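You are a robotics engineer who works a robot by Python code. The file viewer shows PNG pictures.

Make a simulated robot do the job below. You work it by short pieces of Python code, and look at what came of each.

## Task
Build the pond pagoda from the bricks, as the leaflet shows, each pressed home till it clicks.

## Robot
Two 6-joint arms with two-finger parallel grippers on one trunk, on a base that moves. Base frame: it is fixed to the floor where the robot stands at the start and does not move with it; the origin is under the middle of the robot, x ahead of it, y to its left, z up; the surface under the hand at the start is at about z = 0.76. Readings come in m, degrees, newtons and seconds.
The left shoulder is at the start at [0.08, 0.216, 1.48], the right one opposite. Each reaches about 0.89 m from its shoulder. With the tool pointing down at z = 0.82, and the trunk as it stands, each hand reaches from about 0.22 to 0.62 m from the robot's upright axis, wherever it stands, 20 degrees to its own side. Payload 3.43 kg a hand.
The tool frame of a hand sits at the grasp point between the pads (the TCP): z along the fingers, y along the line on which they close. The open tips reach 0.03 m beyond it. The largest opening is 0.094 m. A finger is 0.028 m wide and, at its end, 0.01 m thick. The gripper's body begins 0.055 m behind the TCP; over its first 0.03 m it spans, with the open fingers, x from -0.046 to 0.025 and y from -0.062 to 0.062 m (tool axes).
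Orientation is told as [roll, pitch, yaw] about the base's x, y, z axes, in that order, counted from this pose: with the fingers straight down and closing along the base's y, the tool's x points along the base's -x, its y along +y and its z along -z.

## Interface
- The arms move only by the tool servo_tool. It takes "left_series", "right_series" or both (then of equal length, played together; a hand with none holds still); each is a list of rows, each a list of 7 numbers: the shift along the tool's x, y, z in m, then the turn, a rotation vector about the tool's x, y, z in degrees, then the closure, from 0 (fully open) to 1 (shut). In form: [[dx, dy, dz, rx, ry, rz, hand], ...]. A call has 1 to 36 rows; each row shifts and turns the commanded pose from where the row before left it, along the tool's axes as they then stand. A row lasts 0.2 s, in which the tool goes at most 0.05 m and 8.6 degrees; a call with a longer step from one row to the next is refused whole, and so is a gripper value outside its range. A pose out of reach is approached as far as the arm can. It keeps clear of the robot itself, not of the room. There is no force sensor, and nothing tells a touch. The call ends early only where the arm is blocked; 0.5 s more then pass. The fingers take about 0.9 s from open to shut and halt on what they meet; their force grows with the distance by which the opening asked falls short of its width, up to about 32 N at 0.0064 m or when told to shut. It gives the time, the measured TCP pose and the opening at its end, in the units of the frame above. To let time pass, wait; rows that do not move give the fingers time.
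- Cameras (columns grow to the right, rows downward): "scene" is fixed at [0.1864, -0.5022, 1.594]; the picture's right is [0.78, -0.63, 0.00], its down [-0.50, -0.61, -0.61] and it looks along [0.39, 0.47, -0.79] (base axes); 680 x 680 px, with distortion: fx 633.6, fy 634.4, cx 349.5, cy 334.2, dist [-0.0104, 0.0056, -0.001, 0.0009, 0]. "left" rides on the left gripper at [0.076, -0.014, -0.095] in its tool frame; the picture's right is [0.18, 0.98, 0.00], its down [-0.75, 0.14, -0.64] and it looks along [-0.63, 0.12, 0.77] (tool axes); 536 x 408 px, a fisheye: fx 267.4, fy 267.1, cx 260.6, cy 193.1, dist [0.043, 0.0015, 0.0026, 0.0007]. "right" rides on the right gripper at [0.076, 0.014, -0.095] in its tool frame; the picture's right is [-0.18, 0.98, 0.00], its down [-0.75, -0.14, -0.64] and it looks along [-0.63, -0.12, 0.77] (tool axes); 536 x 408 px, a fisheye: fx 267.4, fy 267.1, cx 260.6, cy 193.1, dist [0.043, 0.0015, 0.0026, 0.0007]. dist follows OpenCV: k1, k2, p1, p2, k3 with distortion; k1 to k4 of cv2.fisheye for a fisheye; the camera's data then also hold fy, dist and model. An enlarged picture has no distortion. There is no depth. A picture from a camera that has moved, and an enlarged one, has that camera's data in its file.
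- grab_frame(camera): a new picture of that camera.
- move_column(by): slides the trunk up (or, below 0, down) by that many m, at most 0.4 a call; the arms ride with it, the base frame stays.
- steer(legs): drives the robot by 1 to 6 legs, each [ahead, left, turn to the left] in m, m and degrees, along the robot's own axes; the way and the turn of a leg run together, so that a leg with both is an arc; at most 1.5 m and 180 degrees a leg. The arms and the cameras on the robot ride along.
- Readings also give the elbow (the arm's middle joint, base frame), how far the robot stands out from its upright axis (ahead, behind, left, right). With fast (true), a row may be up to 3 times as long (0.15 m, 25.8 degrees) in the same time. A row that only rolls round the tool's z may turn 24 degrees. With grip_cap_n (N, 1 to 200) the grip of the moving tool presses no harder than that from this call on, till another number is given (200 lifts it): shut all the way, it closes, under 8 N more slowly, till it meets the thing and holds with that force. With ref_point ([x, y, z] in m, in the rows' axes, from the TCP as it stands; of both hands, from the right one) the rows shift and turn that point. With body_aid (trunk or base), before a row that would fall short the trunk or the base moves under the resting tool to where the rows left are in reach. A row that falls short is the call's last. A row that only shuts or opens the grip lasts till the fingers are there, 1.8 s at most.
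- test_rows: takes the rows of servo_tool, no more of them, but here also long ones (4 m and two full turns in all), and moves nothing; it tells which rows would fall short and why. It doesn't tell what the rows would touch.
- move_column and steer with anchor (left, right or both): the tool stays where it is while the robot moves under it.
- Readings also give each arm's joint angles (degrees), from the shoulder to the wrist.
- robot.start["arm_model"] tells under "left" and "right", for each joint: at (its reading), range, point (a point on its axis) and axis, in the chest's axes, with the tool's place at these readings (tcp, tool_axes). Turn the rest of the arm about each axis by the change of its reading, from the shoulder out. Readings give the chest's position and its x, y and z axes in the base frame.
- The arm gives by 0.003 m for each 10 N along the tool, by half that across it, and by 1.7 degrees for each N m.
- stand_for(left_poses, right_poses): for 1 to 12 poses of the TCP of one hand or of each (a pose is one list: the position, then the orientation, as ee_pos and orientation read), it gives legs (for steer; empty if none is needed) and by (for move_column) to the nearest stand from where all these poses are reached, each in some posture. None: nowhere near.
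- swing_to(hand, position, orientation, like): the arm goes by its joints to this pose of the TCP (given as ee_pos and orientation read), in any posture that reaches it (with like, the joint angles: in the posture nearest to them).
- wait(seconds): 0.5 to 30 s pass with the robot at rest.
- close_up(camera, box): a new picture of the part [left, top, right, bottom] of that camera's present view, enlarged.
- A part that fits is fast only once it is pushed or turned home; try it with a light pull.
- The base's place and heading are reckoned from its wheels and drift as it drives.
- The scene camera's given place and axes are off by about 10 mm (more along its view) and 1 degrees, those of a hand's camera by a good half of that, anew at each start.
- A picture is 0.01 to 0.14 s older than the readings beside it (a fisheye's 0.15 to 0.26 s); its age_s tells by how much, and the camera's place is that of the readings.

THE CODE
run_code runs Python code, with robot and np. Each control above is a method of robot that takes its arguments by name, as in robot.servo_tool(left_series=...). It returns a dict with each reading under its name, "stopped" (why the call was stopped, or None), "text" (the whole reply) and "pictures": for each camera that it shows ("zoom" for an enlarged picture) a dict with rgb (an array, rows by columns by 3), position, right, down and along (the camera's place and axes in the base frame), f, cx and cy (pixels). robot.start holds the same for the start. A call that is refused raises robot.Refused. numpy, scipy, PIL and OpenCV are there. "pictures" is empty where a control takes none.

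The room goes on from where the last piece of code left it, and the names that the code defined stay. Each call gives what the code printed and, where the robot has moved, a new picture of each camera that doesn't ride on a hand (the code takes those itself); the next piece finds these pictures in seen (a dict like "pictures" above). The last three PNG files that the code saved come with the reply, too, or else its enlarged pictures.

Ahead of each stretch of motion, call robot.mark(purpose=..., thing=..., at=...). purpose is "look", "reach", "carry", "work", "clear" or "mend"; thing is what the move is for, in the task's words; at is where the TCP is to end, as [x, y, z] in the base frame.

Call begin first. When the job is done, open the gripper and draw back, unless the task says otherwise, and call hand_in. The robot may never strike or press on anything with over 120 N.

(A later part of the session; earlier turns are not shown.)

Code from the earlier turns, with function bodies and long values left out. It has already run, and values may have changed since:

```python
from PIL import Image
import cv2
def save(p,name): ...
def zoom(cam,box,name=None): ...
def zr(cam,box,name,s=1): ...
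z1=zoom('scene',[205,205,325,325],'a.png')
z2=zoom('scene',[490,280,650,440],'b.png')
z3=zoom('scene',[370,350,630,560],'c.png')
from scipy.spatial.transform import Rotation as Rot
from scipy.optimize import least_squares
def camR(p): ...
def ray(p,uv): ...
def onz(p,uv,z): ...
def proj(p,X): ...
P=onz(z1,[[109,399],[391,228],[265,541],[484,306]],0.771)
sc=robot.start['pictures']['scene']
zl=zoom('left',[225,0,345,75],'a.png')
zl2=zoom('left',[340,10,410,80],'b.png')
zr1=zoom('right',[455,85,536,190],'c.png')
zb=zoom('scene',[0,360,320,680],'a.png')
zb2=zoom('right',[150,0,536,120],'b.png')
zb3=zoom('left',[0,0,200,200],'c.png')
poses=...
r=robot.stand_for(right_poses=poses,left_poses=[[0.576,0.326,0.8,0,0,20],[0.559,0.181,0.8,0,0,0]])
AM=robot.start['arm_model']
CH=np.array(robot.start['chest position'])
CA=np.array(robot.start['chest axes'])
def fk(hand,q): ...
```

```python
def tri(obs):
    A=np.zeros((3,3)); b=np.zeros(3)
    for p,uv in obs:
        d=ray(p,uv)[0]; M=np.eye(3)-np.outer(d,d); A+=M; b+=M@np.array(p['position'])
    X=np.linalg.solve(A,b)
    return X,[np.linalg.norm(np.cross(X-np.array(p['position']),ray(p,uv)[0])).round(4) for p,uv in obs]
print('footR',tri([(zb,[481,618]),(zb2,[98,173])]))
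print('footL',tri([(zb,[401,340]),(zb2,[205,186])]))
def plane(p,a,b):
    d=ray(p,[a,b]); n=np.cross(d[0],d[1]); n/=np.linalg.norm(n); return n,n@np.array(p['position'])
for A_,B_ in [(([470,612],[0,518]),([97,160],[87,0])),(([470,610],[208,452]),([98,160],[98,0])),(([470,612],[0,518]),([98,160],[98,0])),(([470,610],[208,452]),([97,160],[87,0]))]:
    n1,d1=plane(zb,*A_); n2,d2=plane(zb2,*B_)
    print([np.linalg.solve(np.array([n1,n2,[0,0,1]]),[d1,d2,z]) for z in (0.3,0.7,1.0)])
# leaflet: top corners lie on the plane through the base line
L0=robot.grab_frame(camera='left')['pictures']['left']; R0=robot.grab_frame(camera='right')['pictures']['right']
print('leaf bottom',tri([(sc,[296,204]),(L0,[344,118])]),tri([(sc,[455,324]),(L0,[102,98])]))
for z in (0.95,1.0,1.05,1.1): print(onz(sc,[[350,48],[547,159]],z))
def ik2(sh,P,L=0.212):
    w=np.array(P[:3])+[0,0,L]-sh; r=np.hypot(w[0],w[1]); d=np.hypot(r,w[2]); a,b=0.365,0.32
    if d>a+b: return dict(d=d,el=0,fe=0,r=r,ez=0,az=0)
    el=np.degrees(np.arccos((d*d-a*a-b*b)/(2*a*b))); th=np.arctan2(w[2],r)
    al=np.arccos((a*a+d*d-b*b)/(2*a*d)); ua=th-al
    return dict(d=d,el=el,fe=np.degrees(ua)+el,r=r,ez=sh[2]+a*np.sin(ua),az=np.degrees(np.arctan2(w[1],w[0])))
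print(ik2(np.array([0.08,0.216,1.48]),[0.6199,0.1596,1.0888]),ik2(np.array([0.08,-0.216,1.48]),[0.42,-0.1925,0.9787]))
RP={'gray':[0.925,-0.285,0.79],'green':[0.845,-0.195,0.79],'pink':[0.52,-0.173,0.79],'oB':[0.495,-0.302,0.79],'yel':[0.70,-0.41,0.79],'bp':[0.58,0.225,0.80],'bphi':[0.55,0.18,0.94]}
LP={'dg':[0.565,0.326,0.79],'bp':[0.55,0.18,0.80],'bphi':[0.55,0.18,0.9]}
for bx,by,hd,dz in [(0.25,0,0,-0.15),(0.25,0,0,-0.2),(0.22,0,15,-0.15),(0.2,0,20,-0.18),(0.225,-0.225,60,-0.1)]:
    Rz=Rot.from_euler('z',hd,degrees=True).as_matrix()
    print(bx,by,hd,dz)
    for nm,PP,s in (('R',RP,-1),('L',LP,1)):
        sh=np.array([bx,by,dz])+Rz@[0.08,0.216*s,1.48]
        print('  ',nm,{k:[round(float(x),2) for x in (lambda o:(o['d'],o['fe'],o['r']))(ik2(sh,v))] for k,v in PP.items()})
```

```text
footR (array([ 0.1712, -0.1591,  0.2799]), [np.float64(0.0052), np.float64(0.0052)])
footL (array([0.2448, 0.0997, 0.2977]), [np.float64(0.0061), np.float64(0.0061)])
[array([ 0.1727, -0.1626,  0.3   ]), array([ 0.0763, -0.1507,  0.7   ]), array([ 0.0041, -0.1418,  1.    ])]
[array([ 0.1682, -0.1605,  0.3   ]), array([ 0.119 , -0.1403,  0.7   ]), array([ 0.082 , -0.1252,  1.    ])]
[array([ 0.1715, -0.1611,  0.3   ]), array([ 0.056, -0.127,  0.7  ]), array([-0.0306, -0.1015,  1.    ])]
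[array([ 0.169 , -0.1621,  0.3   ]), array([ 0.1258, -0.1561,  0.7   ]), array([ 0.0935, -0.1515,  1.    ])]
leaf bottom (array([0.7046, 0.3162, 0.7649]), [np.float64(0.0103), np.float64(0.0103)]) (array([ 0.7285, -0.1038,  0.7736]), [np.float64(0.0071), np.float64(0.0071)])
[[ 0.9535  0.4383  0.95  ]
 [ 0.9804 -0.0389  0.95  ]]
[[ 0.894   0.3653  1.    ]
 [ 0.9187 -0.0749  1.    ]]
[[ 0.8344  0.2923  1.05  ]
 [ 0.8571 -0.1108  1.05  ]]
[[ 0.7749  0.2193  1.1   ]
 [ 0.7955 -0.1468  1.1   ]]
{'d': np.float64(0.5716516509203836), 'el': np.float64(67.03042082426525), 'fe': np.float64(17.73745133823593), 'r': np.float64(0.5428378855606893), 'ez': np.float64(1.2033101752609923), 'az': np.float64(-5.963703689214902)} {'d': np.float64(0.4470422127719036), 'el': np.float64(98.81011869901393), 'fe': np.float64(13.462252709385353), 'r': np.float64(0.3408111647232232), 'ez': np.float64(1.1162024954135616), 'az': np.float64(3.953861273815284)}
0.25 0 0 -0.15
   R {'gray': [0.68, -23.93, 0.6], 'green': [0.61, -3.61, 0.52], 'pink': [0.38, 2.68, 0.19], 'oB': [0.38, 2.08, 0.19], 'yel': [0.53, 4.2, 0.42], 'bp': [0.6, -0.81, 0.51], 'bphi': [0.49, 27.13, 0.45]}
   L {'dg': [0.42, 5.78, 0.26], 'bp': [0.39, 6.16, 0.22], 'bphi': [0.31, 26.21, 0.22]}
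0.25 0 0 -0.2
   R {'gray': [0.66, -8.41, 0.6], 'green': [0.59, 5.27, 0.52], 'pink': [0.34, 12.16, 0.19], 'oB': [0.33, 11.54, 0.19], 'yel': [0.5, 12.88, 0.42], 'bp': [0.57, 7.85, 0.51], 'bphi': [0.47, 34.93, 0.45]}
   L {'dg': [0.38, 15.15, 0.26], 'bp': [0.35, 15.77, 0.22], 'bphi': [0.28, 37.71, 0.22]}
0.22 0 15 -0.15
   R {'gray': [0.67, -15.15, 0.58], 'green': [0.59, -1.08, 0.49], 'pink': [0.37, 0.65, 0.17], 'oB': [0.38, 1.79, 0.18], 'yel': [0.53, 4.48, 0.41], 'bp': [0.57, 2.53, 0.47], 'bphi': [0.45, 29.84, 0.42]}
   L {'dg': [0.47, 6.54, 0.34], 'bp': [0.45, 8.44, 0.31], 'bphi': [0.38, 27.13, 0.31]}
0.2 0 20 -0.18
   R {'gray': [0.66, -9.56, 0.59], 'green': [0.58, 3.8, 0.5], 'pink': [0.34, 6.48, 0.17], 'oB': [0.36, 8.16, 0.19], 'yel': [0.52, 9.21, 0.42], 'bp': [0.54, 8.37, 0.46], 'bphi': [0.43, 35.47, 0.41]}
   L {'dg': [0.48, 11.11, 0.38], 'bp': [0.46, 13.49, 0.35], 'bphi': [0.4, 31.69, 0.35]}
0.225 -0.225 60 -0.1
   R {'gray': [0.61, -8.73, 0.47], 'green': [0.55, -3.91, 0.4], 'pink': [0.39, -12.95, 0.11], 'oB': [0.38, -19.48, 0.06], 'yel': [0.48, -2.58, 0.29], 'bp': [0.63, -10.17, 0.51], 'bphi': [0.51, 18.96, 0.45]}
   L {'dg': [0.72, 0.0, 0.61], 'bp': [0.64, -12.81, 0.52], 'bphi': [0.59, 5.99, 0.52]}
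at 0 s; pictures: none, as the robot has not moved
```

```python
for A_,B_ in [(([393,328],[50,88]),([212,178],[305,0])),(([390,332],[100,150]),([215,176],[338,0])),(([393,328],[50,88]),([215,176],[338,0])),(([390,332],[100,150]),([212,178],[305,0]))]:
    n1,d1=plane(zb,*A_); n2,d2=plane(zb2,*B_)
    print([np.linalg.solve(np.array([n1,n2,[0,0,1]]),[d1,d2,z]) for z in (0.3,0.7,1.0)])
print('edge R',onz(zb2,[[0,365],[200,308],[400,248],[535,211]],0.76), onz(R0,[[62,150]],0.76))
print('edge L',onz(zb3,[[180,2],[535,89]],0.76))
print('legs',onz(zb2,[[232,258],[46,319]],0.0))
print('R cam: slope',onz(R0,[[238,226],[245,231]],0.783),'pink',onz(R0,[[292,155]],0.783))
print('L cam: dg',onz(zl2,[[238,263],[303,247],[232,331],[294,317]],0.783))
print('L cam: bp',onz(zl,[[79,304],[390,351]],0.77),'R cam: bp',onz(zr1,[[74,433],[331,385],[165,220],[493,146]],0.77))
R0m=np.diag([-1.,1,-1])
def Rof(o): return Rot.from_euler('xyz',o,degrees=True).as_matrix()@R0m
def oOf(R): return Rot.from_matrix(R@R0m).as_euler('xyz',degrees=True)
state={'last':robot.start}
def meas(h,r=None):
    r=r or state['last']; return np.array(r[h+'_ee_pos']),Rof(r[h+'_orientation'])
cmd={h:list(meas(h)) for h in('left','right')}
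grip={'left':0.0,'right':0.0}
from scipy.spatial.transform import Slerp
def path(h,pts,o=None,g=None,n=None,vmax=0.042,wmax=7.5,rspan=(0,1),gspan=(0,1),blend=0.04):
    """poses along a polyline with rounded corners and eased ends"""
    p0,Rs=cmd[h]; P=[np.array(p0)]+[np.array(q,float) for q in pts]
    Re=Rs if o is None else (o if np.shape(o)==(3,3) else Rof(o))
    dense=[P[0]]
    for i in range(1,len(P)-1):
        a,b,c=P[i-1],P[i],P[i+1]; la,lc=np.linalg.norm(b-a),np.linalg.norm(c-b)
        ra=min(blend,la*0.5); rc=min(blend,lc*0.5)
        s=b+(a-b)/la*ra; e=b+(c-b)/lc*rc
        dense+=[(1-t)**2*s+2*t*(1-t)*b+t*t*e for t in np.linspace(0,1,12)]
    dense.append(P[-1]); dense=np.array(dense)
    S=np.r_[0,np.cumsum(np.linalg.norm(np.diff(dense,axis=0),axis=1)+1e-9)]
    ang=np.degrees(Rot.from_matrix(Rs.T@Re).magnitude())
    def prof(n):
        t=(np.arange(n)+0.5)/n; v=np.minimum(1,np.minimum(t,1-t)/0.22+0.12); return np.cumsum(v)/v.sum()
    def frac(s,sp): return np.clip((s-sp[0])/(sp[1]-sp[0]),0,1)
    if n is None:
        n=1
        while True:
            s=np.r_[0,prof(n)]
            if np.diff(s).max()*S[-1]<=vmax and np.diff(frac(s,rspan)).max()*ang<=wmax: break
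            n+=1
    s=prof(n); sl=Slerp([0,1],Rot.from_matrix([Rs,Re])); g0=grip[h]; g1=g0 if g is None else g
    return [(np.array([np.interp(x*S[-1],S,dense[:,k]) for k in range(3)]),sl(min(1,frac(x,rspan))).as_matrix(),g0+(g1-g0)*frac(x,gspan)) for x in s]
def rows_of(h,poses):
    p,R=cmd[h]; rows=[]
    for q,Q,g in poses:
        rows.append([*map(float,R.T@(q-p)),*map(float,np.degrees(Rot.from_matrix(R.T@Q).as_rotvec())),float(np.clip(g,0,1))]); p,R=q,Q
    return rows
def report(r,hs=('left','right')):
    state['last']=r
    if r['stopped']: print('STOPPED',r['stopped']); print(r['text'])
    for h in hs:
        p,R=meas(h,r); print(h,'t',r['clock'],'pos',p,'ori',r[h+'_orientation'],'w',r[h+'_gripper_width'],'err mm',((p-cmd[h][0])*1000).round(1),'cmd ori',oOf(cmd[h][1]).round(2),'q',r[h+'_joint angles'])
def play(test=False,**kw):
    hs=[h for h in('left','right') if h in kw]; extra={k:v for k,v in kw.items() if k not in hs}
    n=max(len(kw[h]) for h in hs); a={}
    for h in hs: a[h+'_series']=rows_of(h,kw[h]+[kw[h][-1]]*(n-len(kw[h])))
    if test:
        r=robot.test_rows(**a); print(n,'rows:',r['text']); return r
    r=robot.servo_tool(**a,**extra)
    for h in hs: cmd[h]=[kw[h][-1][0].copy(),kw[h][-1][1].copy()]; grip[h]=kw[h][-1][2]
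    report(r,hs); return r
def clo(w): return 1-w/0.094
pl=path('left',[[0.565,0.326,0.90]],[0,0,23],clo(0.056)); pr=path('right',[[0.625,-0.257,0.91]],[0,0,-47],clo(0.056))
n=max(len(pl),len(pr))
pl=path('left',[[0.565,0.326,0.90]],[0,0,23],clo(0.056),n=n); pr=path('right',[[0.625,-0.257,0.91]],[0,0,-47],clo(0.056),n=n)
play(test=True,left=pl,right=pr)
```

```text
[array([0.2475, 0.1021, 0.3   ]), array([0.1897, 0.036 , 0.7   ]), array([ 0.1465, -0.0136,  1.    ])]
[array([0.2395, 0.1123, 0.3   ]), array([0.1495, 0.1199, 0.7   ]), array([0.082 , 0.1257, 1.    ])]
[array([0.2468, 0.1043, 0.3   ]), array([0.1699, 0.0976, 0.7   ]), array([0.1123, 0.0925, 1.    ])]
[array([0.2417, 0.1063, 0.3   ]), array([0.1774, 0.045 , 0.7   ]), array([ 0.1292, -0.0009,  1.    ])]
edge R [[ 0.4365 -0.3643  0.76  ]
 [ 0.4144 -0.0618  0.76  ]
 [ 0.3954  0.157   0.76  ]
 [ 0.3884  0.2756  0.76  ]] [[ 0.456  -0.5177  0.76  ]]
edge L [[ 0.4012 -0.1674  0.76  ]
 [ 0.3839  0.1222  0.76  ]]
legs [[ 0.4272  0.3309  0.    ]
 [ 0.4954 -0.4885  0.    ]]
R cam: slope [[ 0.6425 -0.2712  0.783 ]
 [ 0.6561 -0.263   0.783 ]] pink [[ 0.5278 -0.1726  0.783 ]]
L cam: dg [[0.5521 0.3166 0.783 ]
 [0.5456 0.3319 0.783 ]
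 [0.5669 0.3228 0.783 ]
 [0.5607 0.338  0.783 ]]
L cam: bp [[0.6005 0.1279 0.77  ]
 [0.5938 0.2421 0.77  ]] R cam: bp [[0.6165 0.1301 0.77  ]
 [0.6086 0.2427 0.77  ]
 [0.5043 0.1216 0.77  ]
 [0.4965 0.2343 0.77  ]]
8 rows: every row is in reach
at 0 s; pictures: scene
```

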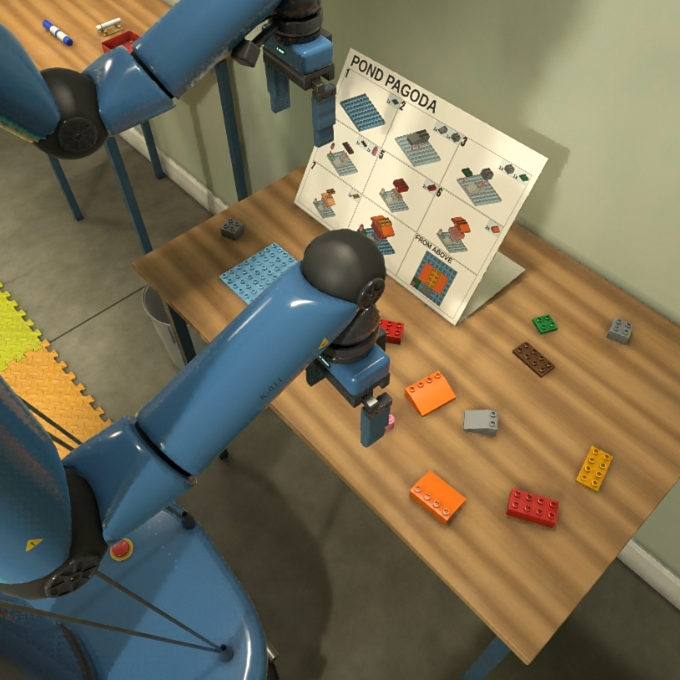

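```python
SN={}
def zoomat(cam,X,half,name=None,key=None,full=None):
    """enlarge round the 3D point X; half = half width in m"""
    p=full or robot.grab_frame(camera=cam)['pictures'][cam]
    X=np.array(X,float); uv=proj(p,X)[0]; d=np.linalg.norm(X-p['position']); hp=half/d*p['f']
    H,W=p['rgb'].shape[:2]; hp=min(hp,H/2-1)
    cx=np.clip(uv[0],hp,W-hp); cy=np.clip(uv[1],hp,H-hp)
    z=zoom(cam,[int(round(cx-hp)),int(round(cy-hp)),int(round(cx-hp))+int(2*hp),int(round(cy-hp))+int(2*hp)],name); z['cam']=cam
    z['nom']=(np.array(p['position']),camR(p))
    if cam!='scene': z['tool']=meas(cam)
    if key: SN[key]=z
    return z
for k,z,c,full in (('s0_bp',z1,'scene',sc),('s0_far',z2,'scene',sc),('s0_near',z3,'scene',sc),('l0_bp',zl,'left',L0),('l0_dg',zl2,'left',L0),('r0_bp',zr1,'right',R0)):
    z['cam']=c; z['nom']=(np.array(full['position']),camR(full)); SN[k]=z
    if c!='scene': z['tool']=meas(c)
zoomat('right',[0.638,-0.257,0.775],0.05,key='r0_slope',full=R0)
zoomat('right',[0.612,-0.175,0.775],0.06,key='r0_oA',full=R0)
zoomat('right',[0.505,-0.30,0.775],0.06,key='r0_oB',full=R0)
zoomat('left',[0.605,-0.033,0.775],0.06,key='l0_rA',full=L0)
zoomat('left',[0.595,-0.175,0.775],0.07,key='l0_oA',full=L0)
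print(SN['r0_slope']['right'],R0['right'],SN['r0_slope']['f'])
robot.mark(purpose='reach',thing='grey 2x2 brick (left hand) and grey slope (right hand)',at=[0.57,0.326,0.90])
pl=path('left',[[0.57,0.326,0.90]],[0,0,23],clo(0.056),n=9); pr=path('right',[[0.632,-0.257,0.91]],[0,0,-47],clo(0.056),n=9)
r=play(left=pl,right=pr); print(r['text'])
L1=robot.grab_frame(camera='left')['pictures']['left']; R1=robot.grab_frame(camera='right')['pictures']['right']
save(L1,'left.png'); save(R1,'right.png')
```

```text
[0.1857 0.9826 0.0009] [0.1857 0.9826 0.0009] 1999.5
left t 3.6 pos [0.5699 0.3248 0.9006] ori [-0.3, 0.0, 23.1] w 0.056 err mm [-0.1 -1.2  0.6] cmd ori [ 0.  0. 23.] q [13.5, 19.7, 0.0, 70.9, 0.7, -89.2, 9.6]
right t 3.6 pos [ 0.6309 -0.2558  0.9114] ori [-0.4, -0.1, -46.8] w 0.0561 err mm [-1.1  1.2  1.4] cmd ori [  0.   0. -47.] q [4.4, 29.2, 0.0, 57.9, -0.2, -85.9, 42.4]
clock: 3.6
left_ee_pos: [0.5699, 0.3248, 0.9006]
left_orientation: [-0.3, 0.0, 23.1]
left_gripper_width: 0.056
left_joint angles: [13.5, 19.7, 0.0, 70.9, 0.7, -89.2, 9.6]
left_elbow: [0.2356, 0.2526, 1.1525]
right_ee_pos: [0.6309, -0.2558, 0.9114]
right_orientation: [-0.4, -0.1, -46.8]
right_gripper_width: 0.0561
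right_joint angles: [4.4, 29.2, 0.0, 57.9, -0.2, -85.9, 42.4]
right_elbow: [0.2879, -0.2318, 1.1811]
left joints allow a turn about the tool's z of: [180.0, -160.0]
right joints allow a turn about the tool's z of: [130.0, -210.0]
trunk travel left (down, up): [-0.811, 0.029]
robot x, y, heading: [0.0046, 0.0031, 0.2]
stands out: [0.683, 0.335, 0.38, 0.308]
chest position: [0.0377, -0.0001, 1.4828]
chest axes: [[0.9997, 0.0, -0.0251], [0.0, 1.0, 0.0], [0.0251, 0.0, 0.9997]]
at 4 s; pictures: scene, left.png, right.png
```

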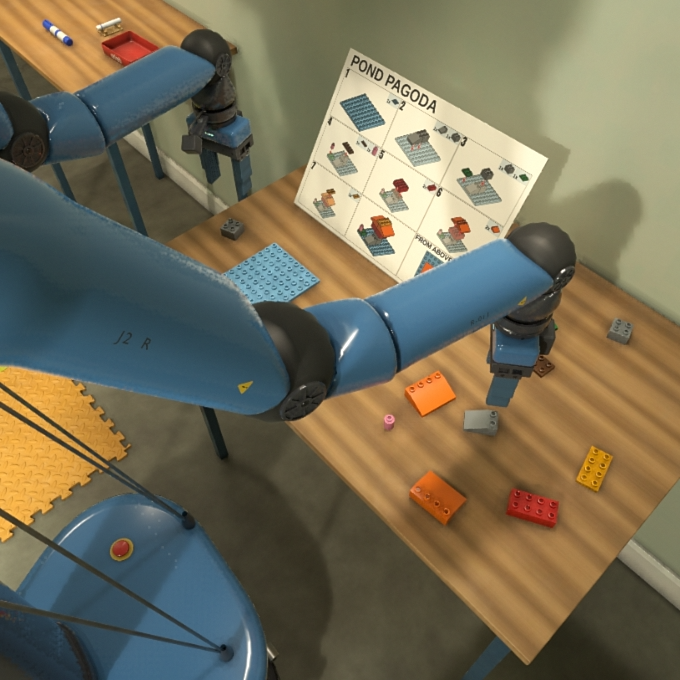

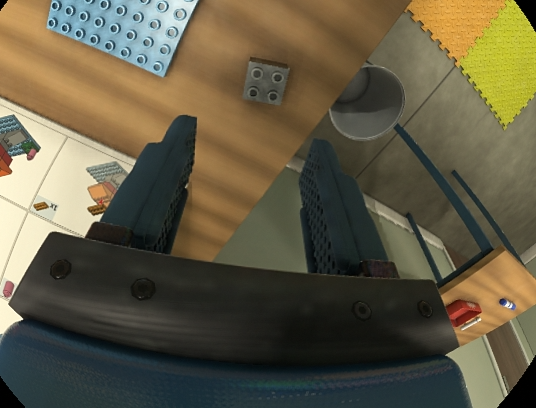

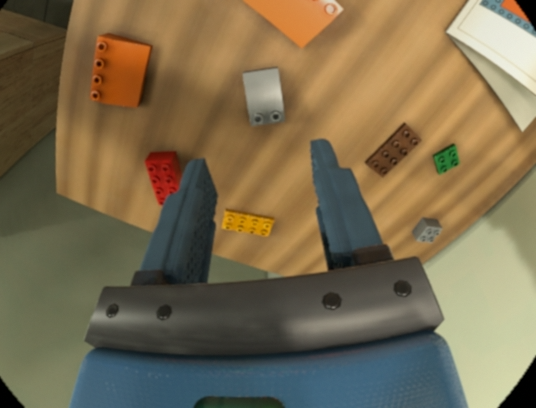

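```python
zoomat('left',[0.568,0.326,0.775],0.033,key='l1_dg',full=L1,name='a.png')
zoomat('left',[0.585,0.205,0.77],0.045,key='l1_bp',full=L1,name='b.png')
zoomat('right',[0.638,-0.257,0.775],0.04,key='r1_slope',full=R1,name='c.png')
zoomat('right',[0.505,-0.30,0.775],0.05,key='r1_oB',full=R1)
zoomat('right',[0.79,-0.23,0.765],0.045,key='r1_brown',full=R1)
zoomat('right',[0.86,-0.194,0.765],0.04,key='r1_green',full=R1)
zoomat('right',[0.94,-0.285,0.775],0.05,key='r1_gray',full=R1)
zoomat('right',[0.71,-0.411,0.765],0.05,key='r1_yel',full=R1)
SC=robot.grab_frame(camera='scene')['pictures']['scene']
for k,X,hf in (('bp',[0.56,0.185,0.77],0.1),('dg',[0.576,0.326,0.775],0.09),('slope',[0.638,-0.257,0.775],0.08),('oB',[0.505,-0.30,0.775],0.08),('oA',[0.612,-0.175,0.775],0.08),('brown',[0.79,-0.23,0.765],0.08),('green',[0.86,-0.194,0.765],0.08),('gray',[0.94,-0.285,0.775],0.08),('yel',[0.71,-0.411,0.765],0.08),('rB',[0.593,-0.395,0.775],0.08),('pink',[0.5315,-0.1726,0.775],0.08)):
    zoomat('scene',X,hf,key='s1_'+k,full=SC)
print({k:(v['f'],v['rgb'].shape) for k,v in SN.items()})
```

```text
{'s0_bp': (3584.8, (680, 680, 3)), 's0_far': (2686.2, (680, 680, 3)), 's0_near': (1653.2, (680, 680, 3)), 'l0_bp': (982.7, (536, 536, 3)), 'l0_dg': (1236.3, (536, 536, 3)), 'r0_bp': (704.1, (536, 536, 3)), 'r0_slope': (1999.5, (536, 536, 3)), 'r0_oA': (1736.8, (536, 536, 3)), 'r0_oB': (1448.0, (536, 536, 3)), 'l0_rA': (1127.2, (536, 536, 3)), 'l0_oA': (766.0, (536, 536, 3)), 'l1_dg': (1656.6, (536, 536, 3)), 'l1_bp': (872.3, (536, 536, 3)), 'r1_slope': (1424.7, (536, 536, 3)), 'r1_oB': (853.5, (536, 536, 3)), 'r1_brown': (1407.2, (536, 536, 3)), 'r1_green': (1460.9, (536, 536, 3)), 'r1_gray': (1510.8, (536, 536, 3)), 'r1_yel': (1810.6, (536, 536, 3)), 's1_bp': (3875.9, (680, 680, 3)), 's1_dg':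 (4673.6, (680, 680, 3)), 's1_slope': (4137.2, (680, 680, 3)), 's1_oB': (3835.5, (680, 680, 3)), 's1_oA': (4180.8, (680, 680, 3)), 's1_brown': (4525.8, (680, 680, 3)), 's1_green': (4725.0, (680, 680, 3)), 's1_gray': (4822.2, (680, 680, 3)), 's1_yel': (4204.7, (680, 680, 3)), 's1_rB': (3899.3, (680, 680, 3)), 's1_pink': (4062.2, (680, 680, 3))}
at 4 s; pictures: a.png, b.png, c.png
```

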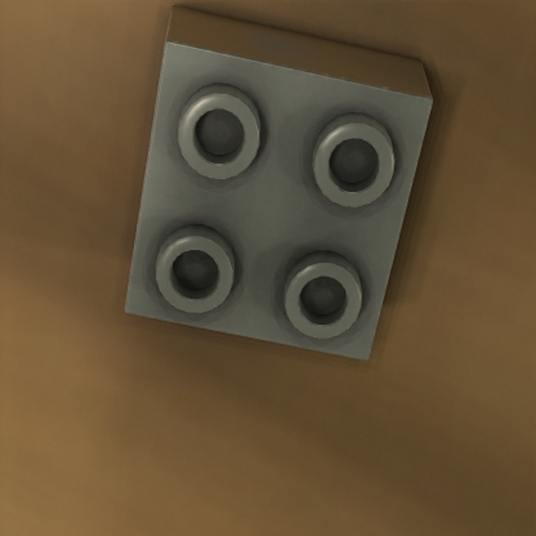

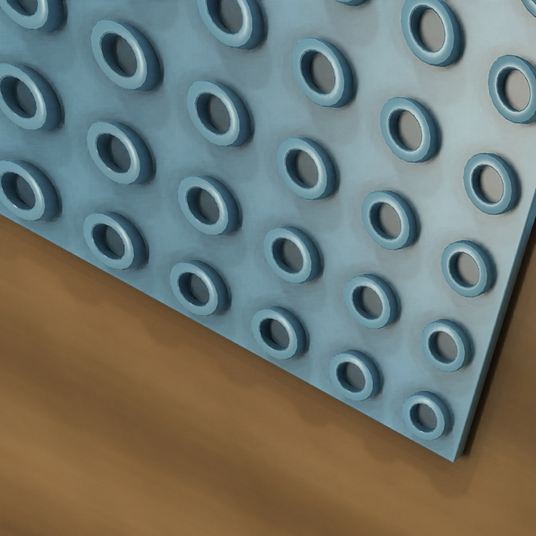

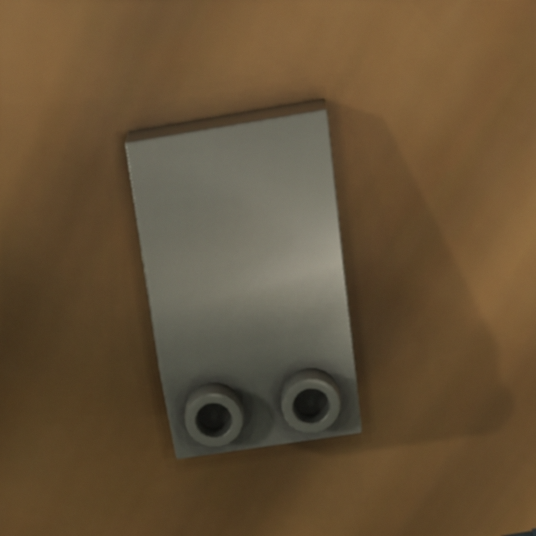

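```python
from scipy.ndimage import map_coordinates, gaussian_filter
D=dict(gap=0.0002,ro=0.0048,ri=0.0029,hs=0.0036,H=0.0192,Hp=0.0064,lip=0.0034,Hb=0.0064,rr=0.0078)
PIT=0.016
KIND={'bp':('base',8,8),'dg':('brick',2,2),'gray':('brick',2,2),'slope':('slope',3,2),'oA':('slope',3,4),'oB':('slope',3,4),'rA':('brick',4,2),'rB':('brick',4,2),'brown':('plate',4,2),'yel':('plate',4,2),'green':('plate',2,2),'pink':('round',1,1)}
def height(nm,D=D):
    k=KIND[nm][0]; return D['Hb'] if k=='base' else D['Hp'] if k=='plate' else D['H']
def solid(nm,D=D):
    k,nx,ny=KIND[nm]; a=nx*PIT/2-D['gap']/2; b=ny*PIT/2-D['gap']/2; H=height(nm,D)
    prof=[(-a,0),(a,0),(a,H),(-a,H)] if k!='slope' else [(-a,0),(a,0),(a,H),(nx*PIT/2-PIT,H),(-a,D['lip'])]
    studs=[((i-(nx-1)/2)*PIT,(j-(ny-1)/2)*PIT) for i in range(nx) for j in range(ny) if k!='slope' or i==nx-1]
    return prof,b,H,np.array(studs)
def model(nm,D=D):
    """points, tangents, two face normals, type"""
    prof,b,H,studs=solid(nm,D); k,nx,ny=KIND[nm]; P=[];T=[];N1=[];N2=[];TY=[]
    def seg(A,B,n1,n2,n,ty):
        A=np.array(A);B=np.array(B); t=(B-A)/np.linalg.norm(B-A)
        for s in (np.arange(n)+0.7)/(n+0.4): P.append(A+s*(B-A));T.append(t);N1.append(n1);N2.append(n2);TY.append(ty)
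    def circ(c,r,z,n,ty,side):
        for a in np.arange(n)*2*np.pi/n:
            u=np.array([np.cos(a),np.sin(a),0]); P.append(np.array([c[0],c[1],z])+r*u);T.append([-u[1],u[0],0]);N1.append(u if side else [0,0,1]);N2.append(u if side else [0,0,1]);TY.append(ty)
    if k=='round':
        circ((0,0),D['rr'],H,40,0,False); circ((0,0),D['rr'],0,40,1,True)
    else:
        m=len(prof); nr=[]
        for i in range(m):
            d=np.array(prof[(i+1)%m])-prof[i]; d/=np.linalg.norm(d); nr.append([d[1],0,-d[0]])
        for i in range(m):
            (x0,z0),(x1,z1)=prof[i],prof[(i+1)%m]
            n=([nx*8,8 if k in('brick','slope') else 3,nx*8,8 if k in('brick','slope') else 3] if k!='slope' else [24,8,8,16,2])[i]
            for s in(-1,1): seg([x0,s*b,z0],[x1,s*b,z1],nr[i],[0,s,0],n,1 if i==0 else 0)
            if not(k=='slope' and i==3): seg([x0,-b,z0],[x0,b,z0],nr[i],nr[i-1],ny*8,1 if i<2 else 0)
    n=16 if k=='base' else 28
    for c in studs:
        circ(c,D['ro'],H+D['hs'],n,2,False); circ(c,D['ri'],H+D['hs'],n*3//4,3,False); circ(c,D['ro'],H,n,4,True)
    return tuple(np.array(x,float) for x in(P,T,N1,N2))+(np.array(TY),)
def T4(R,p): M=np.eye(4); M[:3,:3]=R; M[:3,3]=p; return M
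def Tz(x,y,z,yaw): return T4(Rot.from_euler('z',yaw,degrees=True).as_matrix(),[x,y,z])
def dT(v): return T4(Rot.from_rotvec(v[3:6]).as_matrix(),v[:3])
inv=np.linalg.inv
def ap(M,X): return np.asarray(X)@M[:3,:3].T+M[:3,3]
def camT(p): 
    U,_,V=np.linalg.svd(camR(p)); return T4(U@V,p['position'])
def pin(p,Xc): return Xc[:,:2]/Xc[:,2:]*p['f']+[p['cx'],p['cy']]
def hit_planes(o,X,planes):
    d=X-o; t0=np.zeros(len(X)); t1=np.full(len(X),1.0)-0.0006/np.linalg.norm(d,axis=1)
    for n,c in planes:
        den=d@n; num=c-o@n
        with np.errstate(divide='ignore',invalid='ignore'): t=num/den
        t0=np.where(den<0,np.maximum(t0,t),t0); t1=np.where(den>0,np.minimum(t1,t),t1); t1=np.where((den==0)&(num<0),-1,t1)
    return t0<t1
def boxpl(lo,hi): return [(np.eye(3)[i]*s,(hi[i] if s>0 else -lo[i])) for i in range(3) for s in(1,-1)]
def hit_cyl(o,X,c,r,z0,z1):
    d=X-o; q=o[:2]-c; a=(d[:,:2]**2).sum(1); b=d[:,:2]@q; cc=q@q-r*r; ds=b*b-a*cc; ok=ds>0; s=np.sqrt(np.maximum(ds,0))
    ta=(z1-o[2])/d[:,2]; tb=(z0-o[2])/d[:,2]
    t0=np.maximum((-b-s)/a,np.minimum(ta,tb)); t1=np.minimum(np.minimum((-b+s)/a,np.maximum(ta,tb)),1-0.0008/np.linalg.norm(d,axis=1))
    return ok&(t0<t1)
def hit_part(nm,o,X,body=True,grow=0.0):
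    prof,b,H,studs=solid(nm); h=np.zeros(len(X),bool)
    if body:
        if KIND[nm][0]=='round': h|=hit_cyl(o,X,np.zeros(2),D['rr']+grow,0,H)
        else:
            pl=[(np.array([0,1.,0]),b+grow),(np.array([0,-1.,0]),b+grow)]
            for i in range(len(prof)):
                d=np.array(prof[(i+1)%len(prof)])-prof[i]; d/=np.linalg.norm(d); n=np.array([d[1],0,-d[0]]); pl.append((n,n@[prof[i][0],0,prof[i][1]]+(grow if n[2]<0.5 and n[2]>-0.5 else 0)))
            h|=hit_planes(o,X,pl)
    for c in studs: h|=hit_cyl(o,X,c,D['ro']+grow,H,H+D['hs'])
    return h
def visible(nm,M,Tcp,others=(),fing=None):
    """Tcp: part->camera; others: (name, part->camera); fing: (tool->camera, width)"""
    P,T,N1,N2,TY=M; o=inv(Tcp)[:3,3]; v=o-P; v/=np.linalg.norm(v,axis=1,keepdims=True)
    a=(N1*v).sum(1); b=(N2*v).sum(1)
    vis=(np.maximum(a,b)>0.06)&~((TY==4)&(a<0.15))
    vis&=~hit_part(nm,o,P,body=False)|(TY==2)|(TY==3)
    Xc=ap(Tcp,P)
    for n2,T2 in others:
        Ti=inv(T2); vis&=~hit_part(n2,Ti[:3,3],ap(Ti,Xc),grow=0.0004)
    if fing is not None:
        Ti=inv(fing[0]); w=fing[1]/2; oo=Ti[:3,3]; X=ap(Ti,Xc)
        for lo,hi in (([-0.0155,w-0.0005,-0.06],[0.0155,w+0.013,0.0315]),([-0.0155,-w-0.013,-0.06],[0.0155,-w+0.0005,0.0315]),([-0.019,w-0.002,-0.06],[0.019,w+0.02,0.008]),([-0.019,-w-0.02,-0.06],[0.019,-w+0.002,0.008]),([-0.05,-0.066,-0.085],[0.027,0.066,-0.053])):
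            vis&=~hit_planes(oo,X,boxpl(lo,hi))
    return vis&(Xc[:,2]>0.01)
def grads(p,sig):
    key='_g%.1f'%sig
    if key not in p:
        im=np.sqrt(p['rgb'].astype(float)+4)*16
        p[key]=(np.stack([gaussian_filter(im[...,c],sig,order=(0,1)) for c in range(3)]),np.stack([gaussian_filter(im[...,c],sig,order=(1,0)) for c in range(3)]))
    return p[key]
def gsample(p,uv,n,sig):
    gx,gy=grads(p,sig); co=[uv[...,1],uv[...,0]]; s=0
    for c in range(3): s=s+(map_coordinates(gx[c],co,order=1)*n[...,0]+map_coordinates(gy[c],co,order=1)*n[...,1])**2
    return np.sqrt(s)
def imgpts(p,M,Tcp,idx):
    P,T=M[0][idx],M[1][idx]; uv=pin(p,ap(Tcp,P)); t=pin(p,ap(Tcp,P+T*1e-4))-uv; t/=np.linalg.norm(t,axis=1,keepdims=True)+1e-12
    return uv,np.c_[-t[:,1],t[:,0]]
def match(p,nm,M,Tcp,w,sig=1.2,types=(0,1,2,3),**kw):
    vis=visible(nm,M,Tcp,**kw)&np.isin(M[4],types); idx=np.where(vis)[0]; uv,n=imgpts(p,M,Tcp,idx)
    Hh,Ww=p['rgb'].shape[:2]; ok=(uv[:,0]>w+3)&(uv[:,0]<Ww-w-4)&(uv[:,1]>w+3)&(uv[:,1]<Hh-w-4); idx,uv,n=idx[ok],uv[ok],n[ok]
    s=np.arange(-w,w+0.01,0.5); g=gsample(p,uv[:,None]+s[None,:,None]*n[:,None],np.repeat(n[:,None],len(s),1),sig)
    pk=np.zeros_like(g,bool); pk[:,1:-1]=(g[:,1:-1]>=g[:,:-2])&(g[:,1:-1]>g[:,2:])
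    j=np.argmax(g*pk*np.exp(-0.5*(s/(0.7*w))**2),1); i=np.arange(len(j)); ok=pk[i,j]&(g[i,j]>1.2); j=np.clip(j,1,len(s)-2)
    a,b,c=g[i,j-1],g[i,j],g[i,j+1]; off=s[j]+0.25*(a-c)/(a-2*b+c-1e-9)
    return dict(idx=idx[ok],uv=(uv+off[:,None]*n)[ok],n=n[ok],w=np.clip(b[ok]/5,0.3,1))
def resid(p,P,Tcp,m): return ((pin(p,ap(Tcp,P[m['idx']]))-m['uv'])*m['n']).sum(1)*m['w']
def coarse(p,nm,Tcp,rad=0.02,yaws=(0,),**kw):
    M=model(nm); best=None; sc_=p['f']/Tcp[2,3]; st=max(1.5,0.0005*sc_); sig=round(max(1.2,st*0.7),1)
    for yw in yaws:
        T=Tcp@Tz(0,0,0,yw); idx=np.where(visible(nm,M,T,**kw)&np.isin(M[4],(0,2,3)))[0]; idx=idx[::max(1,len(idx)//250)]; uv,n=imgpts(p,M,T,idx)
        g=np.arange(-rad*sc_,rad*sc_+1,st); O=np.stack(np.meshgrid(g,g),-1).reshape(-1,2)
        S=np.minimum(gsample(p,uv[None]+O[:,None],np.broadcast_to(n,(len(O),)+n.shape),sig),6/sig*1.2).mean(1); j=S.argmax()
        if best is None or S[j]>best[0]: best=(S[j],T,O[j])
    _,T,o=best; T=T.copy(); T[:2,3]+=o/p['f']*T[2,3]; return T
def fit(p,nm,Tcp,ws=(0.0015,0.001,0.0006,0.0004,0.0004),tiltsig=0.02,**kw):
    M=model(nm); sc_=p['f']/Tcp[2,3]; T=Tcp.copy(); C=T4(np.eye(3),[0,0,height(nm)])
    for w in ws:
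        m=match(p,nm,M,T,max(2.0,w*sc_),**kw)
        def f(v):
            Tn=T@C@dT(v)@inv(C); rv=Rot.from_matrix(Tcp[:3,:3].T@Tn[:3,:3]).as_rotvec()
            return np.r_[resid(p,M[0],Tn,m),np.repeat(rv[:2]/tiltsig/2,4)]
        s=least_squares(f,np.zeros(6),loss='cauchy',f_scale=max(0.7,w*sc_/5),x_scale=[1e-3]*3+[0.02]*3); T=T@C@dT(s.x)@inv(C)
    r=resid(p,M[0],T,m); m['rms']=1.48*np.median(np.abs(r)); return T,m
def overlay(p,items,name=None,s=2,**kw):
    im=cv2.resize(p['rgb'],None,fx=s,fy=s,interpolation=cv2.INTER_CUBIC)
    for nm,T in items:
        M=model(nm); v=visible(nm,M,T,others=[x for x in items if x[0]!=nm],**kw)
        for u in pin(p,ap(T,M[0][v])):
            if np.all(np.abs(u)<5000): cv2.circle(im,(int(round(((u[0]+.5)*s-.5)*4)),int(round(((u[1]+.5)*s-.5)*4))),5,(255,0,255),-1,cv2.LINE_AA,2)
    if name: Image.fromarray(im).save(name)
    return im
def show(T): return 'xyz '+str((T[:3,3]*1000).round(2))+' rpy '+str(Rot.from_matrix(T[:3,:3]).as_euler('xyz',degrees=True).round(2))
W0={'bp':Tz(0.5593,0.1815,0.76,3.6),'dg':Tz(0.576,0.326,0.76,23.3),'gray':Tz(0.9396,-0.2845,0.76,22.5),'green':Tz(0.859,-0.1943,0.76,-21.5),'brown':Tz(0.789,-0.2298,0.76,88.3),
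 'slope':Tz(0.6365,-0.2573,0.76,-47.2),'oA':Tz(0.613,-0.1747,0.76,82.7),'oB':Tz(0.506,-0.3016,0.76,188.9),'rB':Tz(0.593,-0.395,0.76,-57),'yel':Tz(0.709,-0.4115,0.76,18),'pink':Tz(0.5315,-0.1726,0.76,0),'rA':Tz(0.62,-0.033,0.76,-35)}
OB={}
ims=[]
for k in ['l1_dg','r1_slope','s1_bp','s1_oA']:
    nm=k.split('_')[1]; p=SN[k]; T=coarse(p,nm,inv(camT(p))@W0[nm],rad=0.006 if nm=='bp' else 0.016); T,m=fit(p,nm,T); OB[k]=(T,m)
    print(k,show(camT(p)@T),len(m['idx']),m['rms']); overlay(p,[(nm,T)],k+'.png',s=1.6)
```

```text
l1_dg xyz [564.34 321.49 750.33] rpy [-0.35 -1.25 22.47] 177 0.656306941423187
r1_slope xyz [ 636.11 -259.38  760.23] rpy [  0.35   1.84 -48.13] 196 0.5420364066067623
s1_bp xyz [559.12 181.19 761.74] rpy [0.34 0.06 3.49] 1916 0.5812877051270138
s1_oA xyz [ 607.98 -179.47  769.1 ] rpy [ 1.69  2.87 83.4 ] 330 0.7010496273848205
at 4 s; pictures: r1_slope.png, s1_bp.png, s1_oA.png
```

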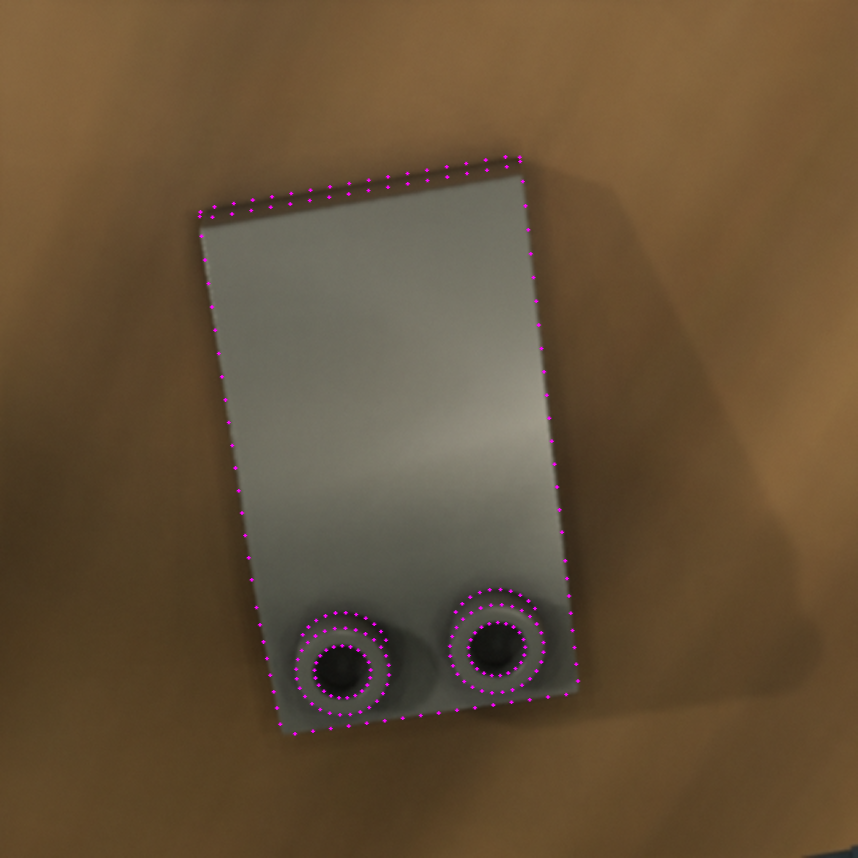

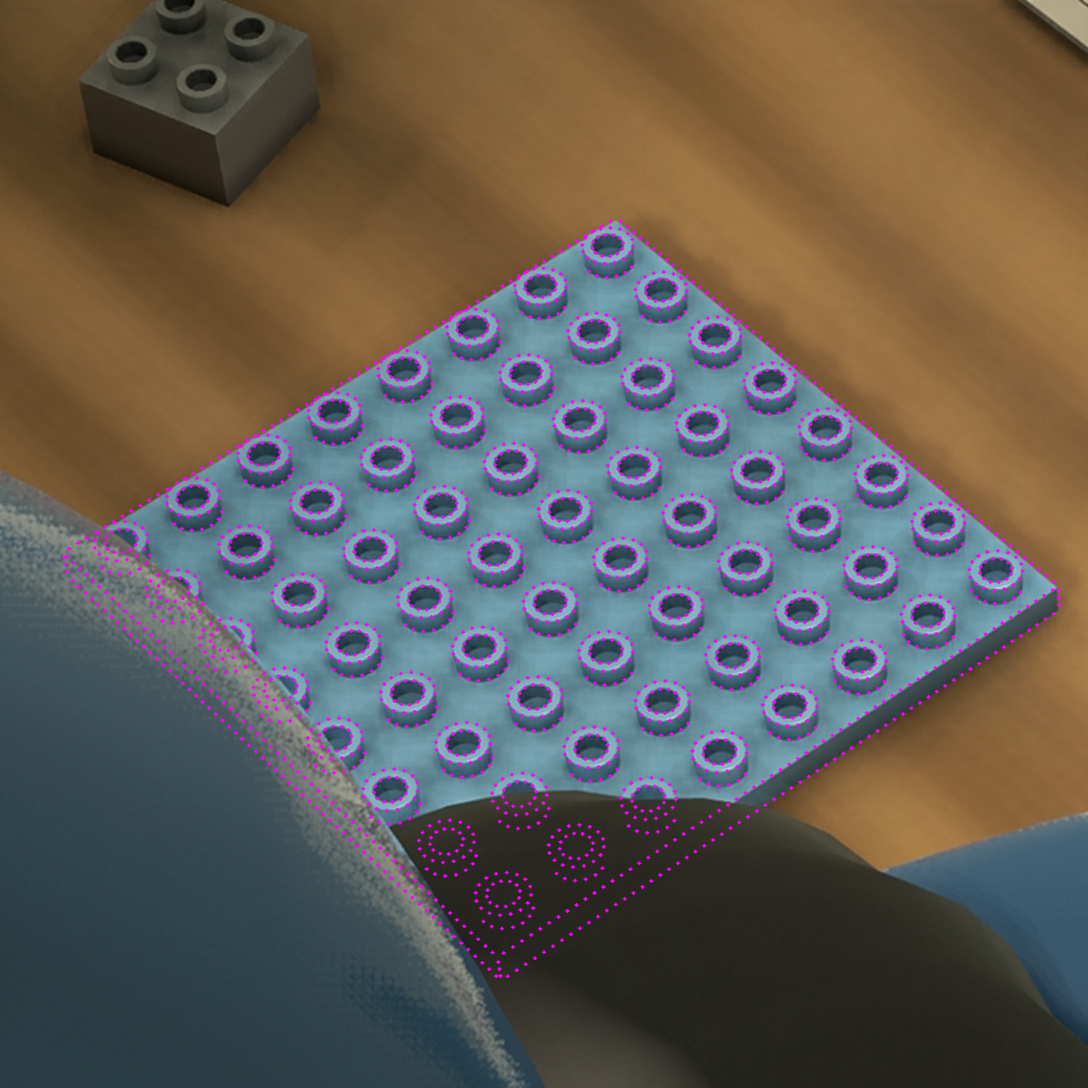

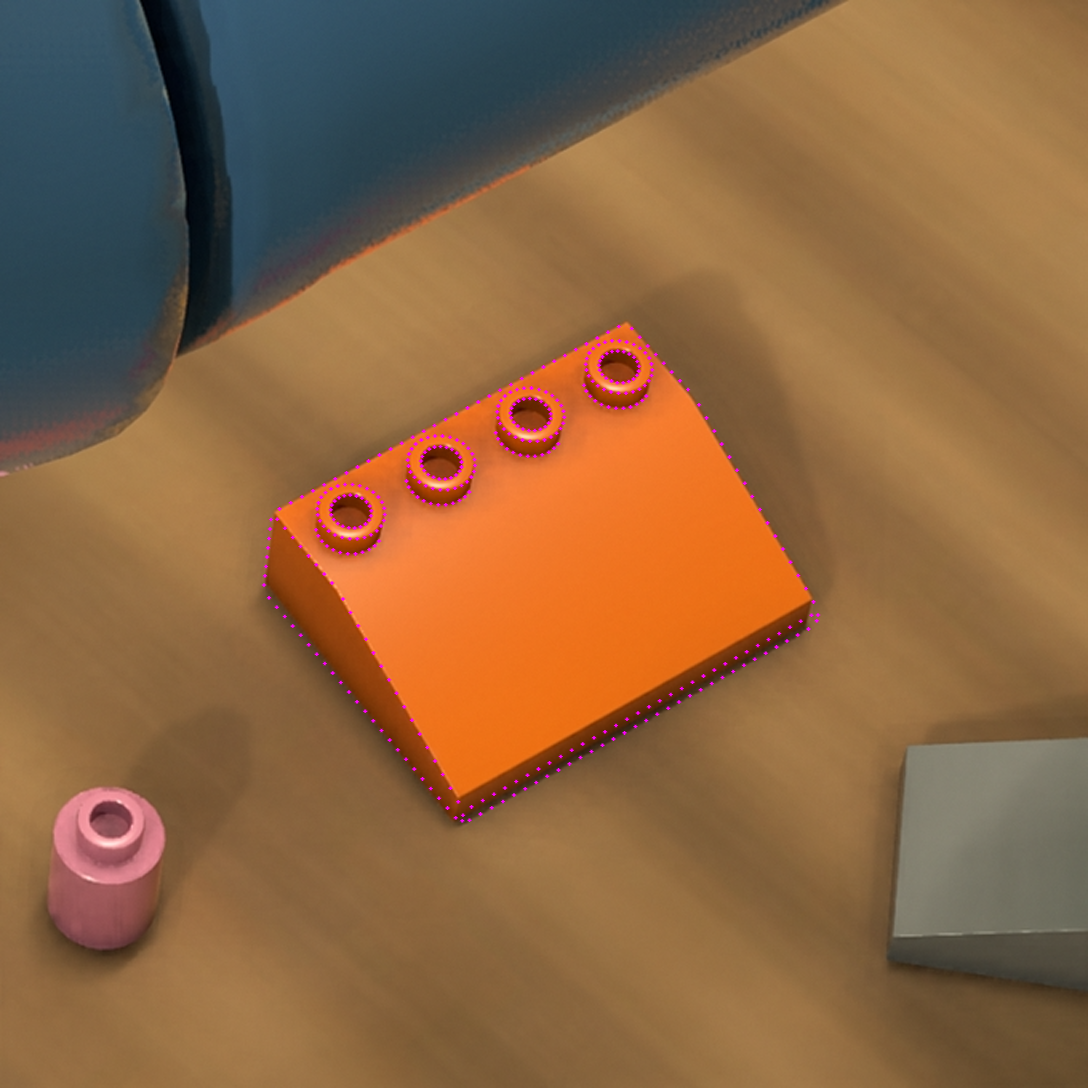

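```python
D['lip']=0.006
DC={c:np.eye(4) for c in('scene','left','right')}
def trueT(p): return camT(p)@DC[p['cam']]
def fingkw(p):
    return {}
for k,X in (('s0_bp',0),):pass
KEYS=[k for k in SN if k.split('_')[1] in KIND]
man={'l0_bp':(zl,[79,304],[0.056,-0.056]),'l1_bp':(SN['l1_bp'],[427,414],[0.056,0.056]),'r0_bp':(zr1,[165,220],[-0.056,-0.056])}
for k in KEYS:
    nm=k.split('_')[1]; p=SN[k]; T=inv(camT(p))@W0[nm]
    if k in man:
        X=ap(T,[[*man[k][2],0.01]]); T[:2,3]+=(np.array(man[k][1])-pin(p,X)[0])/p['f']*X[0,2]
    T=coarse(p,nm,T,rad=0.005 if nm=='bp' else 0.025 if k.startswith('l0') else 0.014,yaws=(-3,0,3) if nm not in('bp','pink') else (0,))
    T,m=fit(p,nm,T,tiltsig=0.01); T,m=fit(p,nm,T,tiltsig=0.01); OB[k]=(T,m)
    print(k,show(camT(p)@T),len(m['idx']),round(m['rms'],2))
def sheet(keys,name,cols=4,sz=400):
    ims=[cv2.resize(overlay(SN[k],[(k.split('_')[1],OB[k][0])],s=1),(sz,sz),interpolation=cv2.INTER_AREA) for k in keys]
    while len(ims)%cols: ims.append(ims[0]*0)
    Image.fromarray(np.vstack([np.hstack(ims[i:i+cols]) for i in range(0,len(ims),cols)])).save(name)
sheet([k for k in KEYS if k[0]!='s'],'a.png'); sheet([k for k in KEYS if k[0]=='s'],'b.png')
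```

```text
s0_bp xyz [559.12 181.22 761.71] rpy [0.28 0.   3.47] 1410 0.52
l0_bp xyz [540.94 181.4  753.37] rpy [-2.51  0.19  3.38] 998 1.12
l0_dg xyz [556.33 336.81 737.32] rpy [-0.36  0.22 22.77] 211 0.74
r0_bp xyz [554.77 178.65 758.84] rpy [-0.09 -0.04  3.29] 1224 1.12
r0_slope xyz [ 643.01 -255.15  759.9 ] rpy [  0.06   0.54 -48.28] 208 0.55
r0_oA xyz [ 615.68 -173.11  760.92] rpy [-0.52  0.17 83.26] 332 0.59
r0_oB xyz [ 511.09 -300.95  760.84] rpy [   0.01    0.78 -170.65] 366 0.52
l0_rA xyz [621.7  -42.4  748.63] rpy [ -0.11  -0.21 -37.62] 217 0.62
l0_oA xyz [ 596.75 -187.41  751.12] rpy [ 0.11  1.75 82.18] 266 0.72
l1_dg xyz [569.06 323.4  743.49] rpy [-0.39 -1.98 22.51] 127 0.74
l1_bp xyz [545.   172.04 749.46] rpy [0.62 0.88 3.54] 394 0.78
r1_slope xyz [ 636.25 -259.56  759.53] rpy [  0.26   2.3  -48.32] 196 0.51
r1_oB xyz [ 505.6  -306.36  759.77] rpy [   0.17    1.71 -170.53] 364 0.76
r1_brown xyz [ 789.03 -230.    761.21] rpy [ 0.15  0.12 88.85] 488 0.62
r1_green xyz [ 857.94 -193.44  762.15] rpy [ -0.07   0.11 -20.29] 244 0.55
r1_gray xyz [ 936.9  -282.28  764.  ] rpy [-0.25  0.5  21.93] 252 0.58
r1_yel xyz [ 710.99 -413.44  761.94] rpy [ 0.25  0.   18.61] 480 0.82
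s1_bp xyz [559.12 181.19 761.74] rpy [0.34 0.06 3.49] 1916 0.58
s1_dg xyz [575.43 325.45 761.1 ] rpy [ 0.12  0.18 22.54] 310 0.65
s1_slope xyz [ 641.44 -254.46  752.89] rpy [  0.16   1.1  -48.87] 225 0.54
s1_oB xyz [ 508.26 -300.79  756.83] rpy [  -0.14    0.55 -171.48] 369 0.44
s1_oA xyz [ 615.98 -172.7   754.06] rpy [-0.12  1.11 82.32] 357 0.63
s1_brown xyz [ 791.58 -228.97  758.5 ] rpy [-0.26 -0.11 87.79] 241 0.63
s1_green xyz [ 862.41 -194.8   755.91] rpy [ -0.02  -0.08 -22.01] 130 0.56
s1_gray xyz [ 944.12 -283.21  755.56] rpy [ 0.54  0.45 21.62] 292 0.75
s1_yel xyz [ 715.14 -410.56  751.81] rpy [ 0.47 -0.88 18.  ] 487 0.77
s1_rB xyz [ 596.48 -394.48  754.23] rpy [  0.18   0.   -57.33] 519 0.6
s1_pink xyz [ 534.86 -168.54  750.17] rpy [ 0.3  -0.46  3.27] 92 0.6
at 4 s; pictures: a.png, b.png
```

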